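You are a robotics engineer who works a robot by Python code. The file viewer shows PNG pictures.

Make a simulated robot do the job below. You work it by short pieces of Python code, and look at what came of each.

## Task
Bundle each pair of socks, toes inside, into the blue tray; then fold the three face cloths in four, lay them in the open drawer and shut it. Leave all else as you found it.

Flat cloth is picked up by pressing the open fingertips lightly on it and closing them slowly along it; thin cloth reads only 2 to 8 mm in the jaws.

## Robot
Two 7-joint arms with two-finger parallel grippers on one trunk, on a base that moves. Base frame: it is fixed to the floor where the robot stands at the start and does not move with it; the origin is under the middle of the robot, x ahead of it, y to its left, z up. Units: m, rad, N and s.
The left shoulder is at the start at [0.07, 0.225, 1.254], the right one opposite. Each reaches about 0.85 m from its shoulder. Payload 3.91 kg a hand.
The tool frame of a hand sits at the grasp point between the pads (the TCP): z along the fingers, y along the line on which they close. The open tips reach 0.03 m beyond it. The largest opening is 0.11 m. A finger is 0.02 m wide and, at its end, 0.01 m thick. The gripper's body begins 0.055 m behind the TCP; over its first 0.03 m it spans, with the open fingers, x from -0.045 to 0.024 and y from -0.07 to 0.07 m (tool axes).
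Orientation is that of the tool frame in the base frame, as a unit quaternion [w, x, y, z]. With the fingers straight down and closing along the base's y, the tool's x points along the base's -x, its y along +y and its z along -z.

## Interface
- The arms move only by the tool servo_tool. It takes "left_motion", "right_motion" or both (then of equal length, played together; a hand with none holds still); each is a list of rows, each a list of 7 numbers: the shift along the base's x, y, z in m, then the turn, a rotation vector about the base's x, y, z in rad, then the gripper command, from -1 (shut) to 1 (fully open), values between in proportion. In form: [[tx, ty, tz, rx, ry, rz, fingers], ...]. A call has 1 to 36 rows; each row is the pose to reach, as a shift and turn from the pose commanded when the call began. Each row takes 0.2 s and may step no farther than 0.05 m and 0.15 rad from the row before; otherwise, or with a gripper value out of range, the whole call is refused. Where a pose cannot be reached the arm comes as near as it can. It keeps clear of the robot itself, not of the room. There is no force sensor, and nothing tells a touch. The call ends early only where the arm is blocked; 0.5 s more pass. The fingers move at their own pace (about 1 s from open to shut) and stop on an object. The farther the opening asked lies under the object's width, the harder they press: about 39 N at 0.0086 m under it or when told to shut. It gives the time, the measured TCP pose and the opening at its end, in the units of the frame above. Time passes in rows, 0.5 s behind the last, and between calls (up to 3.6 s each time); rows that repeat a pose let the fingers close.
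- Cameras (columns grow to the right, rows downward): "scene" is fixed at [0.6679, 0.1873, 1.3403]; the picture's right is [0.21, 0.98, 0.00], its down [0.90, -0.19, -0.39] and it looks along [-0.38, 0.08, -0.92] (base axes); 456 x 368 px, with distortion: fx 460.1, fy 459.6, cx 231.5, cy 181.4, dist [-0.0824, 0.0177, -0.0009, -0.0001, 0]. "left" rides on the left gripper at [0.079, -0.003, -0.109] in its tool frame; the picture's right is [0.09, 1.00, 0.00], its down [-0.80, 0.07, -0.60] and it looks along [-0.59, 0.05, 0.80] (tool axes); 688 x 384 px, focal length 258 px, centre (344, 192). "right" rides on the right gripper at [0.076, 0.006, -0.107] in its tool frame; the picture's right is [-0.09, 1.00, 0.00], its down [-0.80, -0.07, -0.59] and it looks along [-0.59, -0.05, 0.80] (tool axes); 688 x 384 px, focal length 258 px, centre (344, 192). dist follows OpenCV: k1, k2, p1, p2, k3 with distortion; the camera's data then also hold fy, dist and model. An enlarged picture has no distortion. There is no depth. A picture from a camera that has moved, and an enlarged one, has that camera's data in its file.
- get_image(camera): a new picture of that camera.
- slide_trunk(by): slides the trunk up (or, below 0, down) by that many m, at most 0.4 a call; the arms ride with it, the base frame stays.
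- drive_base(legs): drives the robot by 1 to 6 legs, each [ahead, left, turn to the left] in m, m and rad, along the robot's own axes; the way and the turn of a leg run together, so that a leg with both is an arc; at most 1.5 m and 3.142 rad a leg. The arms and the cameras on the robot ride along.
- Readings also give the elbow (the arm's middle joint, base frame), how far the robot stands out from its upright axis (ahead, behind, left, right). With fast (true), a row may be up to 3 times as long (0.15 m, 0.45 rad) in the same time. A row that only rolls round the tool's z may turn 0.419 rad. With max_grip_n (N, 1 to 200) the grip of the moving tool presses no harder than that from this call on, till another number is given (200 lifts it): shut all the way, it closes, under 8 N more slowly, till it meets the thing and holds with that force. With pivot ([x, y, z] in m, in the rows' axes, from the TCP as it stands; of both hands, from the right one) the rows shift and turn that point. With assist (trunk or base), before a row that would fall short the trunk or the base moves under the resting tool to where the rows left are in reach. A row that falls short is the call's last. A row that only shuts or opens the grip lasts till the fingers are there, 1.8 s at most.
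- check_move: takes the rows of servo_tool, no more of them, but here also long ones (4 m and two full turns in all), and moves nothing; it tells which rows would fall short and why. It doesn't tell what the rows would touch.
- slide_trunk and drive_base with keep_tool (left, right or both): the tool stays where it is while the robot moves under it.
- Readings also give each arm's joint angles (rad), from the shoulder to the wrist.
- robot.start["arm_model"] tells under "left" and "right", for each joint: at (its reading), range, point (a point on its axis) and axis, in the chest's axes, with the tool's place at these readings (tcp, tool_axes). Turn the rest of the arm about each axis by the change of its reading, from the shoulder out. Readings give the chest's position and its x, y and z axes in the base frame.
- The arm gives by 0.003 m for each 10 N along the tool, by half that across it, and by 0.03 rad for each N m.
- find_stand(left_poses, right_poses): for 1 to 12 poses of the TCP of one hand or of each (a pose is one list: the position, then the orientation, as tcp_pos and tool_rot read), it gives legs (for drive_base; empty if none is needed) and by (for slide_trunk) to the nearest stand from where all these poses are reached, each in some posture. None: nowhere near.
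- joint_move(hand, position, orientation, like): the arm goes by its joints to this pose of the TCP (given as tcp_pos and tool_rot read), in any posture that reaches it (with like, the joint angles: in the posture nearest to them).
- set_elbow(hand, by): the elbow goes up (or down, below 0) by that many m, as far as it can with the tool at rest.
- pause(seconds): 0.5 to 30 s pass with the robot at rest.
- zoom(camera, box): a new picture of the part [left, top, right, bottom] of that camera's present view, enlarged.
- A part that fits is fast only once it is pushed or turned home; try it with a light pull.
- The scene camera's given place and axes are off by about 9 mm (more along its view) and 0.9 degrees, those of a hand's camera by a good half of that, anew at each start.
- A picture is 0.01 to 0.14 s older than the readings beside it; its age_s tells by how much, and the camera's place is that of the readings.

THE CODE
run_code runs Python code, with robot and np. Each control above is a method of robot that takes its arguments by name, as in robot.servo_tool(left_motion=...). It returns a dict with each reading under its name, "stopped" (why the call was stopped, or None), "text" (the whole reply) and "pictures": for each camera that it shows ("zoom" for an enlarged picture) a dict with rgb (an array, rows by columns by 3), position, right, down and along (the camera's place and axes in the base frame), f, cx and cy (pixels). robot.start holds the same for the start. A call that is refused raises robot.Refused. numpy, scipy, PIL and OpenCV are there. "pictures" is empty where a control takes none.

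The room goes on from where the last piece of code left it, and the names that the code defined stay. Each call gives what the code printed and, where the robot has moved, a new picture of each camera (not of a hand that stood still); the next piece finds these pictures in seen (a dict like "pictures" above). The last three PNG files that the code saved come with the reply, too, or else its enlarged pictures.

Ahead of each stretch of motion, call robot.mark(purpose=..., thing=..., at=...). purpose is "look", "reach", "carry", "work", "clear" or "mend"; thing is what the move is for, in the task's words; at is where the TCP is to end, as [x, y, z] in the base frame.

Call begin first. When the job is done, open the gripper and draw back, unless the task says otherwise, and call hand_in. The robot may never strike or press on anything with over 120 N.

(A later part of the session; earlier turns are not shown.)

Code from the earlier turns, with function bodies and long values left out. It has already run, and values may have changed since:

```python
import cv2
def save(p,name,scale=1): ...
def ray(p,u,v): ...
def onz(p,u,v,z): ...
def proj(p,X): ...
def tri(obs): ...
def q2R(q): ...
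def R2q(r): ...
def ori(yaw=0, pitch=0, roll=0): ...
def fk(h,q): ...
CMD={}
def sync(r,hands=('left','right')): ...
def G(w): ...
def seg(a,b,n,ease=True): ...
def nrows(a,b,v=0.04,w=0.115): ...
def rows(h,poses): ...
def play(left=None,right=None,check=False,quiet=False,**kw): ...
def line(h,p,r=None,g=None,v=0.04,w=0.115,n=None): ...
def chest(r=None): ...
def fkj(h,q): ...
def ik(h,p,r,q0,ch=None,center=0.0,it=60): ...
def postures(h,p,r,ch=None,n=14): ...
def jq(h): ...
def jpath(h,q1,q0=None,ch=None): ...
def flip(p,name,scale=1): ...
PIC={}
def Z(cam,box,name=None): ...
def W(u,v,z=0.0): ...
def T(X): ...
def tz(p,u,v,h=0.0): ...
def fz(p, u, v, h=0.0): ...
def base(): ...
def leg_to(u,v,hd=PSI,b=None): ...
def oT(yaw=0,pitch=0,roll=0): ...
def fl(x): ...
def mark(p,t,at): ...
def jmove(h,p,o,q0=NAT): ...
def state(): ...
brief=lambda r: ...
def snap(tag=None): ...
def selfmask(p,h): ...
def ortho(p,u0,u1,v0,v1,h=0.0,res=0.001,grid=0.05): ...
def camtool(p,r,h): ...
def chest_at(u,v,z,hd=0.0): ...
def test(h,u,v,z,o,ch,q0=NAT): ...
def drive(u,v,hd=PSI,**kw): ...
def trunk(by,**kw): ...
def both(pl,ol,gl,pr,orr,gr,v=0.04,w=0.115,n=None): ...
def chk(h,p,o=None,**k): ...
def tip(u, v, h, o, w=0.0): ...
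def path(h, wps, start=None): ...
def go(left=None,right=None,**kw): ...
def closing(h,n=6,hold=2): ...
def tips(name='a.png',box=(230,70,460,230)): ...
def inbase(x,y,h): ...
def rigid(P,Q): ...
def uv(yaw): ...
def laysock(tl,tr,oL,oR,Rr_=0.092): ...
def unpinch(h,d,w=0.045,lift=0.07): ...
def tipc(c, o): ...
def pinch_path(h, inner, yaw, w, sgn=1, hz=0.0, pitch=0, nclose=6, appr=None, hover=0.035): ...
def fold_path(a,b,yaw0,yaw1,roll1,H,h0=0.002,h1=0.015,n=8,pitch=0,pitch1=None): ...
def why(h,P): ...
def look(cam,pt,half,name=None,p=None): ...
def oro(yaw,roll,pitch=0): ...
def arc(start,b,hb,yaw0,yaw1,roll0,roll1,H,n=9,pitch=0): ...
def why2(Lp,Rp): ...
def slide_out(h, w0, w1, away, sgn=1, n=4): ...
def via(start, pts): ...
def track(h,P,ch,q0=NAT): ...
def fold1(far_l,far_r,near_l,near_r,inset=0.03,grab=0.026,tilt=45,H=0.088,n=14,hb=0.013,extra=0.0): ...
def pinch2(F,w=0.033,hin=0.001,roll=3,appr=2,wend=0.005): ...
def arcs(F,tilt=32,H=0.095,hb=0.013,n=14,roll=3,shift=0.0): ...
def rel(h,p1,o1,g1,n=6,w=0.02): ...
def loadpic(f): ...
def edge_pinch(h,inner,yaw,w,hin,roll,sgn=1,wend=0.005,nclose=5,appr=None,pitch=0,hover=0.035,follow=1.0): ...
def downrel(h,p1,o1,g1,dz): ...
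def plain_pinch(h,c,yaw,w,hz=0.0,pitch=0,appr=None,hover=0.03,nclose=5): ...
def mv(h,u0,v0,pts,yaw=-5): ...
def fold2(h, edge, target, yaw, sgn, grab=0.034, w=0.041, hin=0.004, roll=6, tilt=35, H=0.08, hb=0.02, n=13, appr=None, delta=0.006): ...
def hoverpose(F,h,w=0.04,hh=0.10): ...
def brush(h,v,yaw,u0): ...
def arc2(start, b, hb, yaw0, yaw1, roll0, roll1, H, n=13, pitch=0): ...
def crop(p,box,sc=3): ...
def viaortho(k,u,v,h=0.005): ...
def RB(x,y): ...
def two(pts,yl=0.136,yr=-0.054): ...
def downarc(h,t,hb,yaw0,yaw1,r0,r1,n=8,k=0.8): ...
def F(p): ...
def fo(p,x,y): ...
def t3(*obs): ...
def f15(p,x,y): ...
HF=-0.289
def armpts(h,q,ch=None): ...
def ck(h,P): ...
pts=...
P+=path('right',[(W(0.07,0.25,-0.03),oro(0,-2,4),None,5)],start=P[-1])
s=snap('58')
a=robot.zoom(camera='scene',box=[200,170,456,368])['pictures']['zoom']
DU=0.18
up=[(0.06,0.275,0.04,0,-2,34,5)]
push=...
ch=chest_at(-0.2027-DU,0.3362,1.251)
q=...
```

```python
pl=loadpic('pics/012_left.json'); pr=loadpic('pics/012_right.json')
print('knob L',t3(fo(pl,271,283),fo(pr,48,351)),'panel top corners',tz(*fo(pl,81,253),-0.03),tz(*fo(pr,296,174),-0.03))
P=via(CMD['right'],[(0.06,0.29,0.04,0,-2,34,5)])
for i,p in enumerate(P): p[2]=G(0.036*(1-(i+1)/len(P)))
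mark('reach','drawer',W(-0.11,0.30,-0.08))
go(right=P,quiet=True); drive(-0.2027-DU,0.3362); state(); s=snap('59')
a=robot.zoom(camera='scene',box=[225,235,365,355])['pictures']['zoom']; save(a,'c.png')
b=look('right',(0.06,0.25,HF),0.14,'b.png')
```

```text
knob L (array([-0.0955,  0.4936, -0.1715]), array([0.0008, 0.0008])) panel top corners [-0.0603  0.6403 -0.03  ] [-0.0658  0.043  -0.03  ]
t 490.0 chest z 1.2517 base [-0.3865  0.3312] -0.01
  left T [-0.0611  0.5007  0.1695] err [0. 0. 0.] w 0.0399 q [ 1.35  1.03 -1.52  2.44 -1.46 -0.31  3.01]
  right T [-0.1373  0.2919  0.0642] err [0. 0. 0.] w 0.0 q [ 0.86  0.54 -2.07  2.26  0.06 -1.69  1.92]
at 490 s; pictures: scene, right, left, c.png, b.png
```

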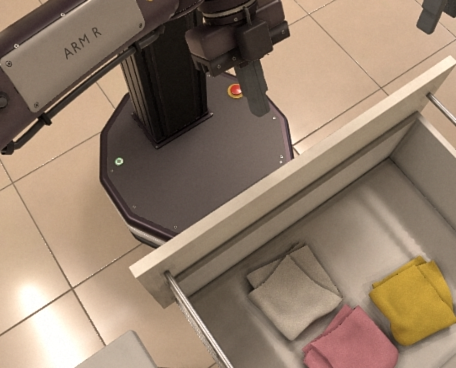

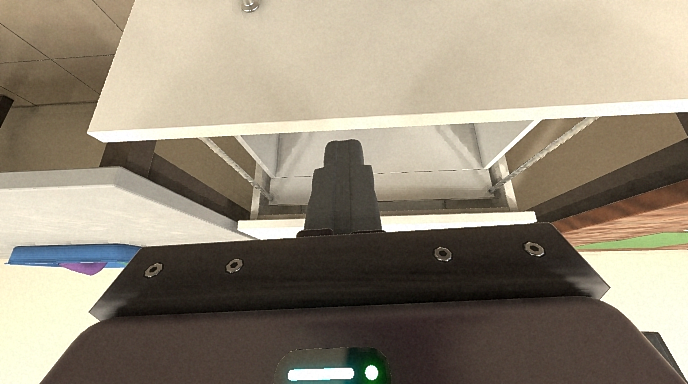

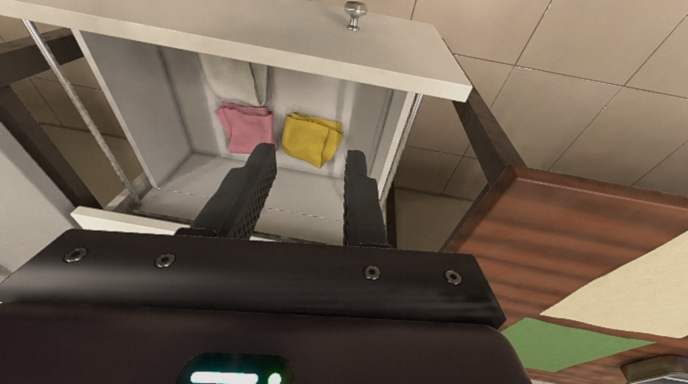

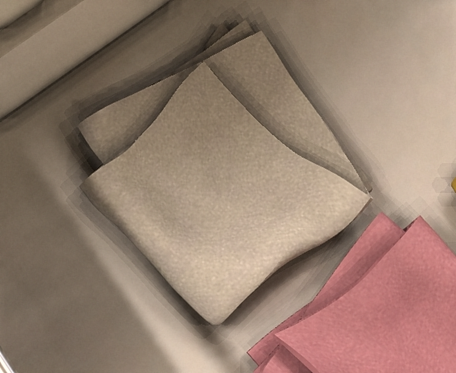

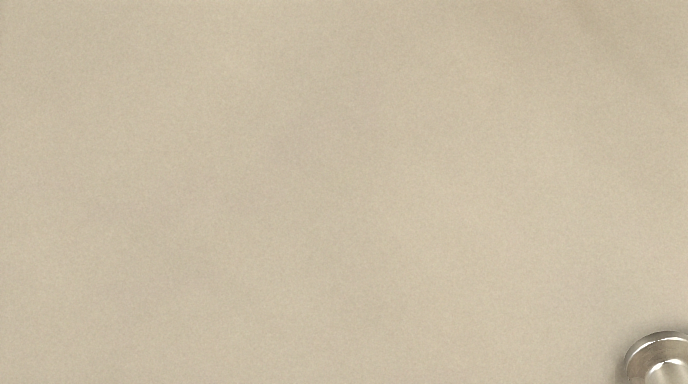

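```python
for v,pt in ((0.30,52),(0.30,46),(0.28,52),(0.32,50)):
    push=[(-0.112,v,-0.04,0,-2,42,2),(-0.09,v,-0.095,0,-2,46,2),(-0.065,v,-0.10,0,-2,47,2),(-0.045,v,-0.10,0,-2,48,1),(0.10,v,-0.10,0,-2,pt,6),(0.215,v,-0.10,0,-2,pt,5),(0.24,v,-0.10,0,-2,pt,2)]
    t=ck('right',via(CMD['right'],push+[(0.305,v,-0.10,0,-2,pt,3)])); print(v,pt,t[:200])
    if t.startswith('every'): break
P=via(CMD['right'],push); VP,PP=v,pt
if t.startswith('every'):
    mark('work','drawer',W(0.26,v,-0.08)); go(right=P); s=snap('60'); print(armpts('right',jq('right')).round(3))
    flip(s['left'],'a.png',1.5)
```

```text
0.3 52 every row is in reach
t 494.4 chest z 1.2519 base [-0.3865  0.3312] -0.07
  left T [-0.061   0.5007  0.1694] err [ 0.0001  0.0001 -0.0001] w 0.0399 q [ 1.35  1.03 -1.52  2.44 -1.46 -0.31  3.01]
  right T [ 0.2157  0.3002 -0.0824] err [-0.0007 -0.0005 -0.0009] w 0.0 q [ 1.03  0.08 -2.2   0.93 -0.1  -0.81  2.24]
[[-0.312  0.107  0.472]
 [-0.061  0.101  0.307]
 [ 0.045  0.262  0.096]
 [ 0.064  0.302  0.036]
 [ 0.108  0.301  0.002]
 [ 0.213  0.299 -0.082]]
at 494 s; pictures: scene, right, a.png
```

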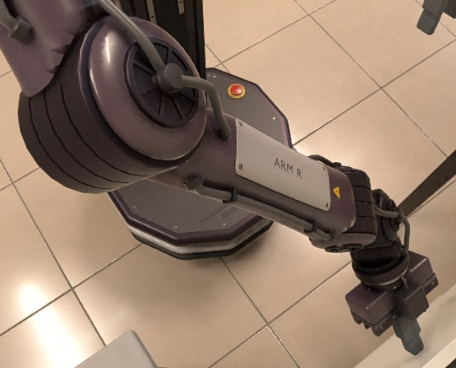

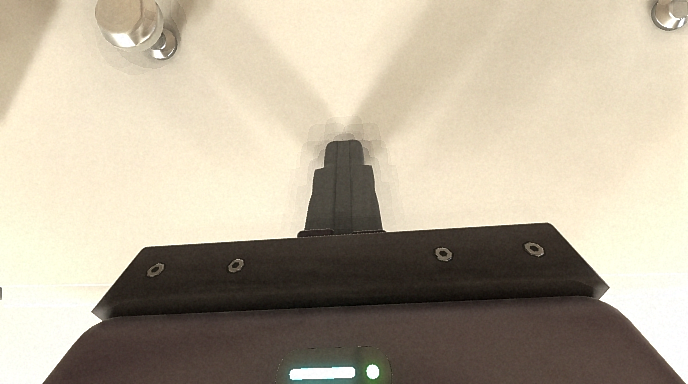

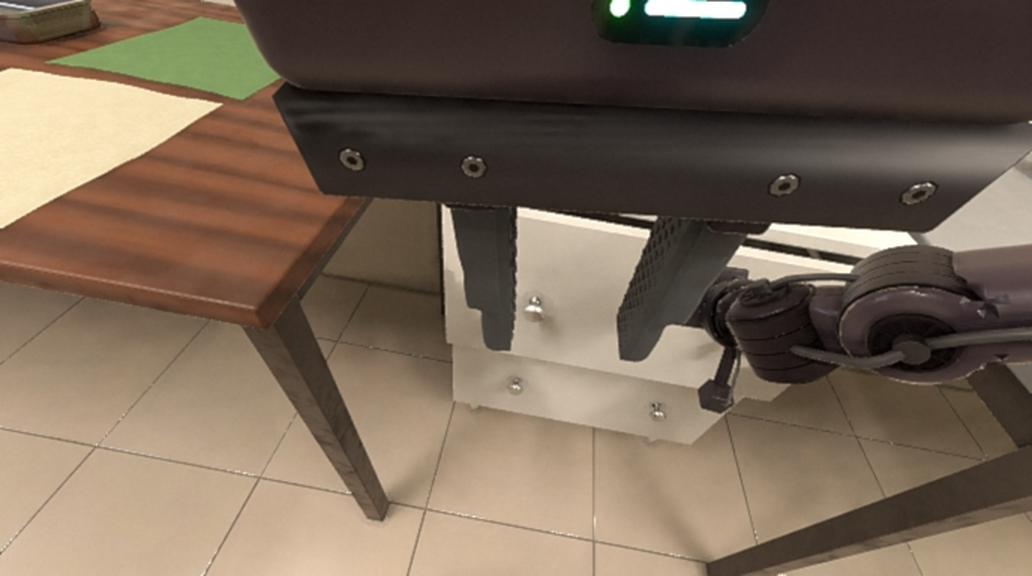

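```python
zl=Z('left',(200,70,400,182),'a.png')
pL=s['left']
def onv(p,x,y,v):
    o,d=ray(*f15(p,x,y)); a=T(o); bb=T(o+d)-a; return a+bb*(v-a[1])/bb[1]
print('lower BL',onv(pL,454,401,0.638),'lower BR',onv(pL,692,443,0.04),'upper BL',onv(pL,447,343,0.638))
print('lower knobs',onv(pL,516,385,0.49),onv(pL,657,411,0.185),'upper knob',onv(pL,534,309,0.49))
a=robot.zoom(camera='scene',box=[356,287,456,368])['pictures']['zoom']; save(a,'c.png')
```

```text
lower BL [ 0.2947  0.638  -0.641 ] lower BR [ 0.2982  0.04   -0.641 ] upper BL [ 0.2544  0.638  -0.3387]
lower knobs [ 0.3959  0.49   -0.6856] [ 0.2797  0.185  -0.4889] upper knob [ 0.2976  0.49   -0.2509]
at 494 s; pictures: a.png, c.png
```

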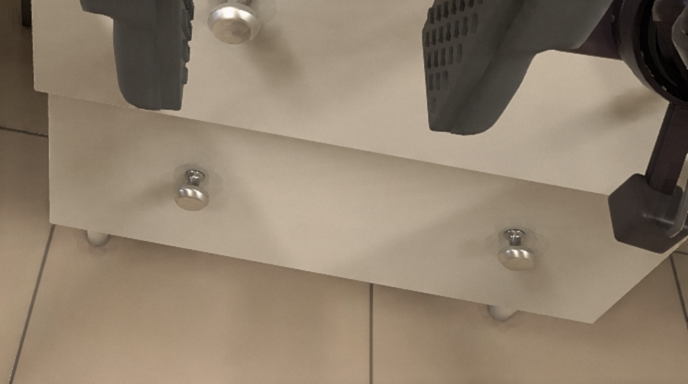

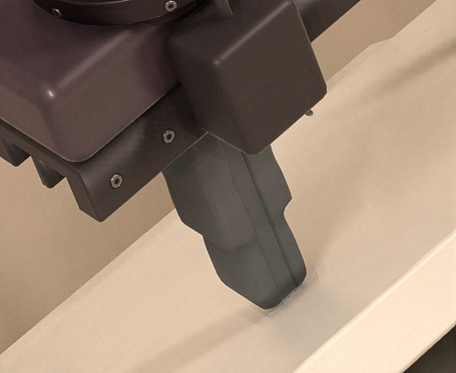

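```python
mark('work','drawer',W(0.262,VP,-0.08))
for u,n in ((0.280,4),(0.286,1),(0.291,1),(0.296,1)):
    r=go(right=via(CMD['right'],[(u,VP,-0.10,0,-2,PP,n)]),quiet=True)
    e=T(np.array(r['right_tcp_pos']))-T(CMD['right'][0]); print(u,e,r['stopped'])
    if e[0]<-0.0024 or r['stopped']: break
s=snap('61'); flip(s['left'],'a.png',1.5); zl=Z('left',(200,70,400,182),'b.png')
```

```text
0.28 [ 0.0003 -0.0001 -0.0007] None
0.286 [-0.0035 -0.     -0.0012] None
at 496 s; pictures: scene, right, a.png, b.png
```

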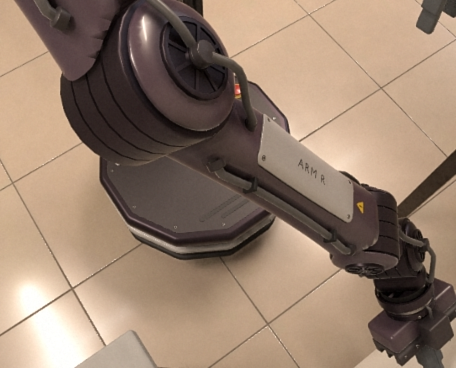

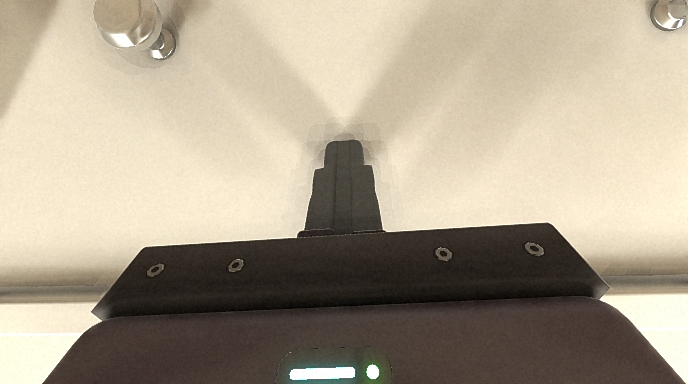

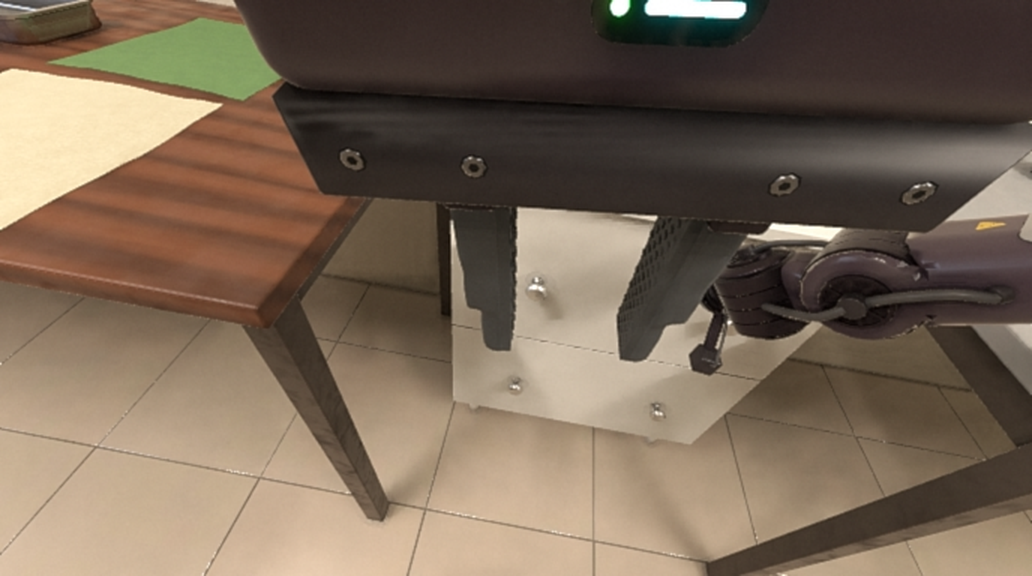

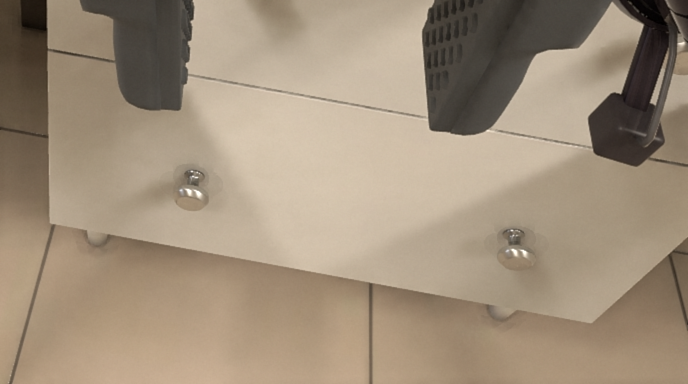

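```python
P=via(CMD['right'],[(0.25,VP,-0.092,0,-2,52,2),(0.15,0.27,-0.04,0,-2,50,3),(0.05,0.21,0.04,0,-2,46,4)])
for i,p in enumerate(P): p[2]=float(np.clip(-1+2*(i-1)/6,-1,1))
PL=path('left',[(None,None,1.0,len(P))])
mark('clear','drawer',P[-1][0]); go(PL,P); s=snap('62')
zl=Z('left',(200,70,500,238),'b.png'); flip(s['right'],'a.png',1.5)
p=PIC['right44']; p2=PIC['right45']; p3=PIC['left42']
save(np.hstack([cv2.resize(F(p2)[120:230,500:688],None,fx=3.5,fy=3.5,interpolation=cv2.INTER_CUBIC),cv2.resize(F(PIC['left40'])[150:370,440:660],(385,385),interpolation=cv2.INTER_CUBIC)]),'c.png')
```

```text
t 498.6 chest z 1.2519 base [-0.3865  0.3312] -0.07
  left T [-0.0608  0.5004  0.17  ] err [ 0.0003 -0.0003  0.0005] w 0.1098 q [ 1.35  1.02 -1.52  2.44 -1.46 -0.31  3.02]
  right T [0.0287 0.2104 0.0608] err [ 0.0003 -0.0003 -0.    ] w 0.11 q [ 1.36  0.69 -2.27  2.12 -0.22 -1.28  2.27]
at 499 s; pictures: scene, right, left, b.png, a.png, c.png
```

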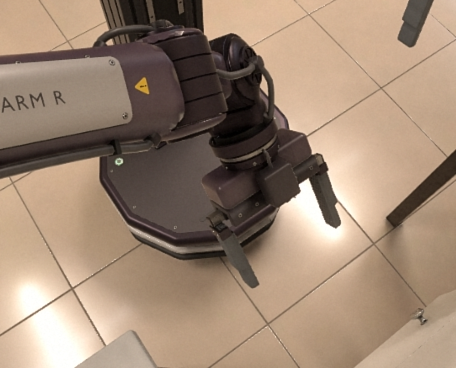

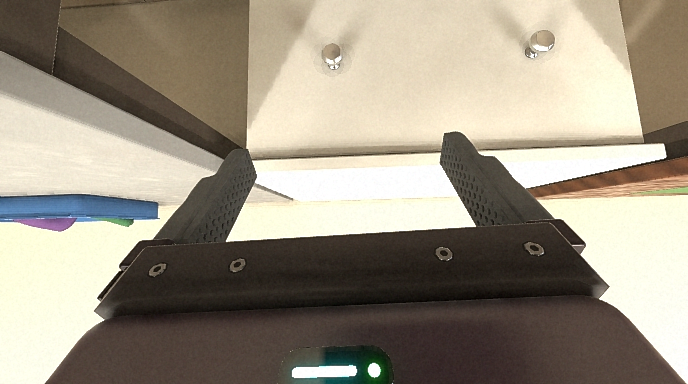

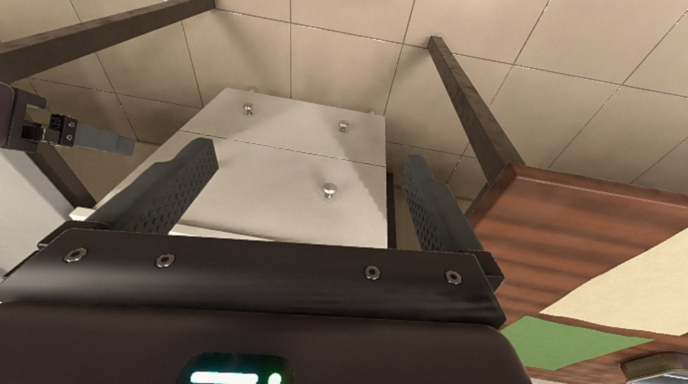

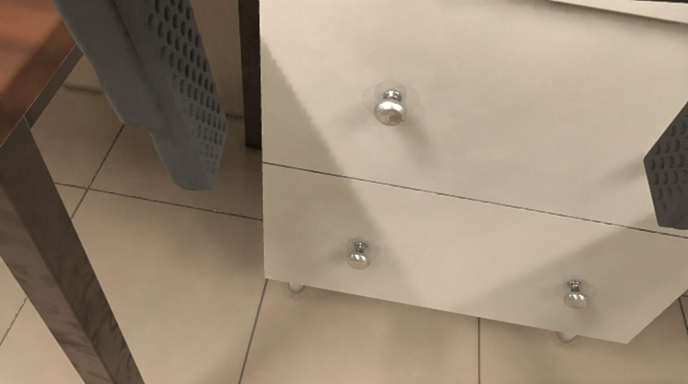

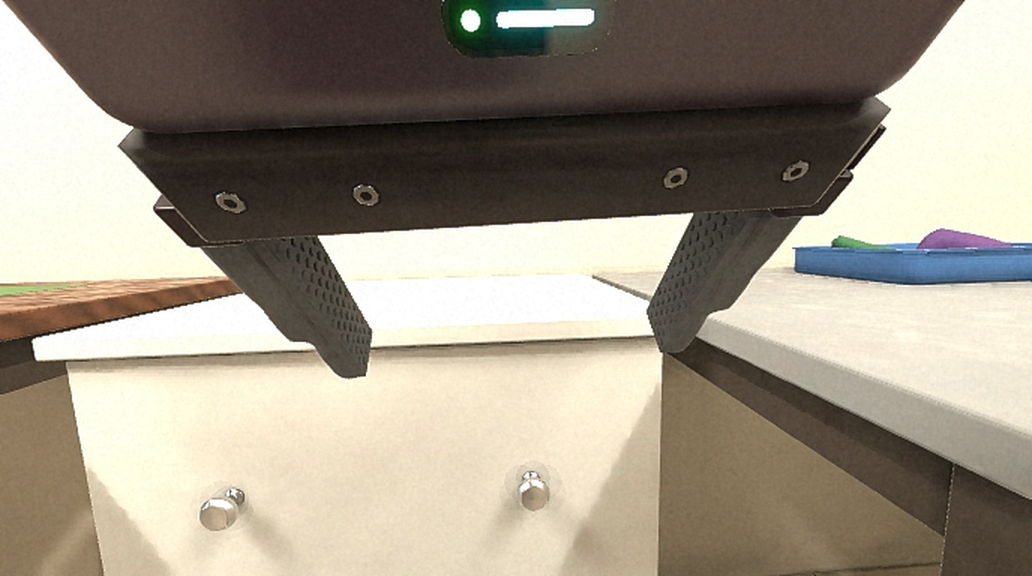

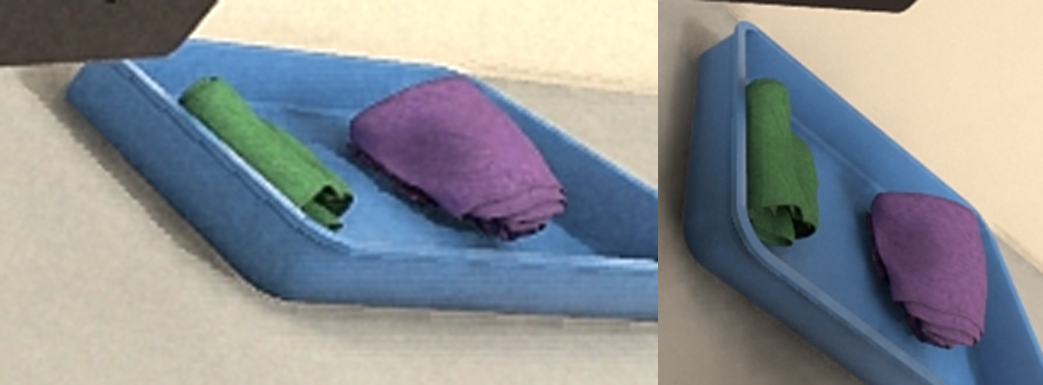

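Request:
hand_in()

```text
Handed in.
```

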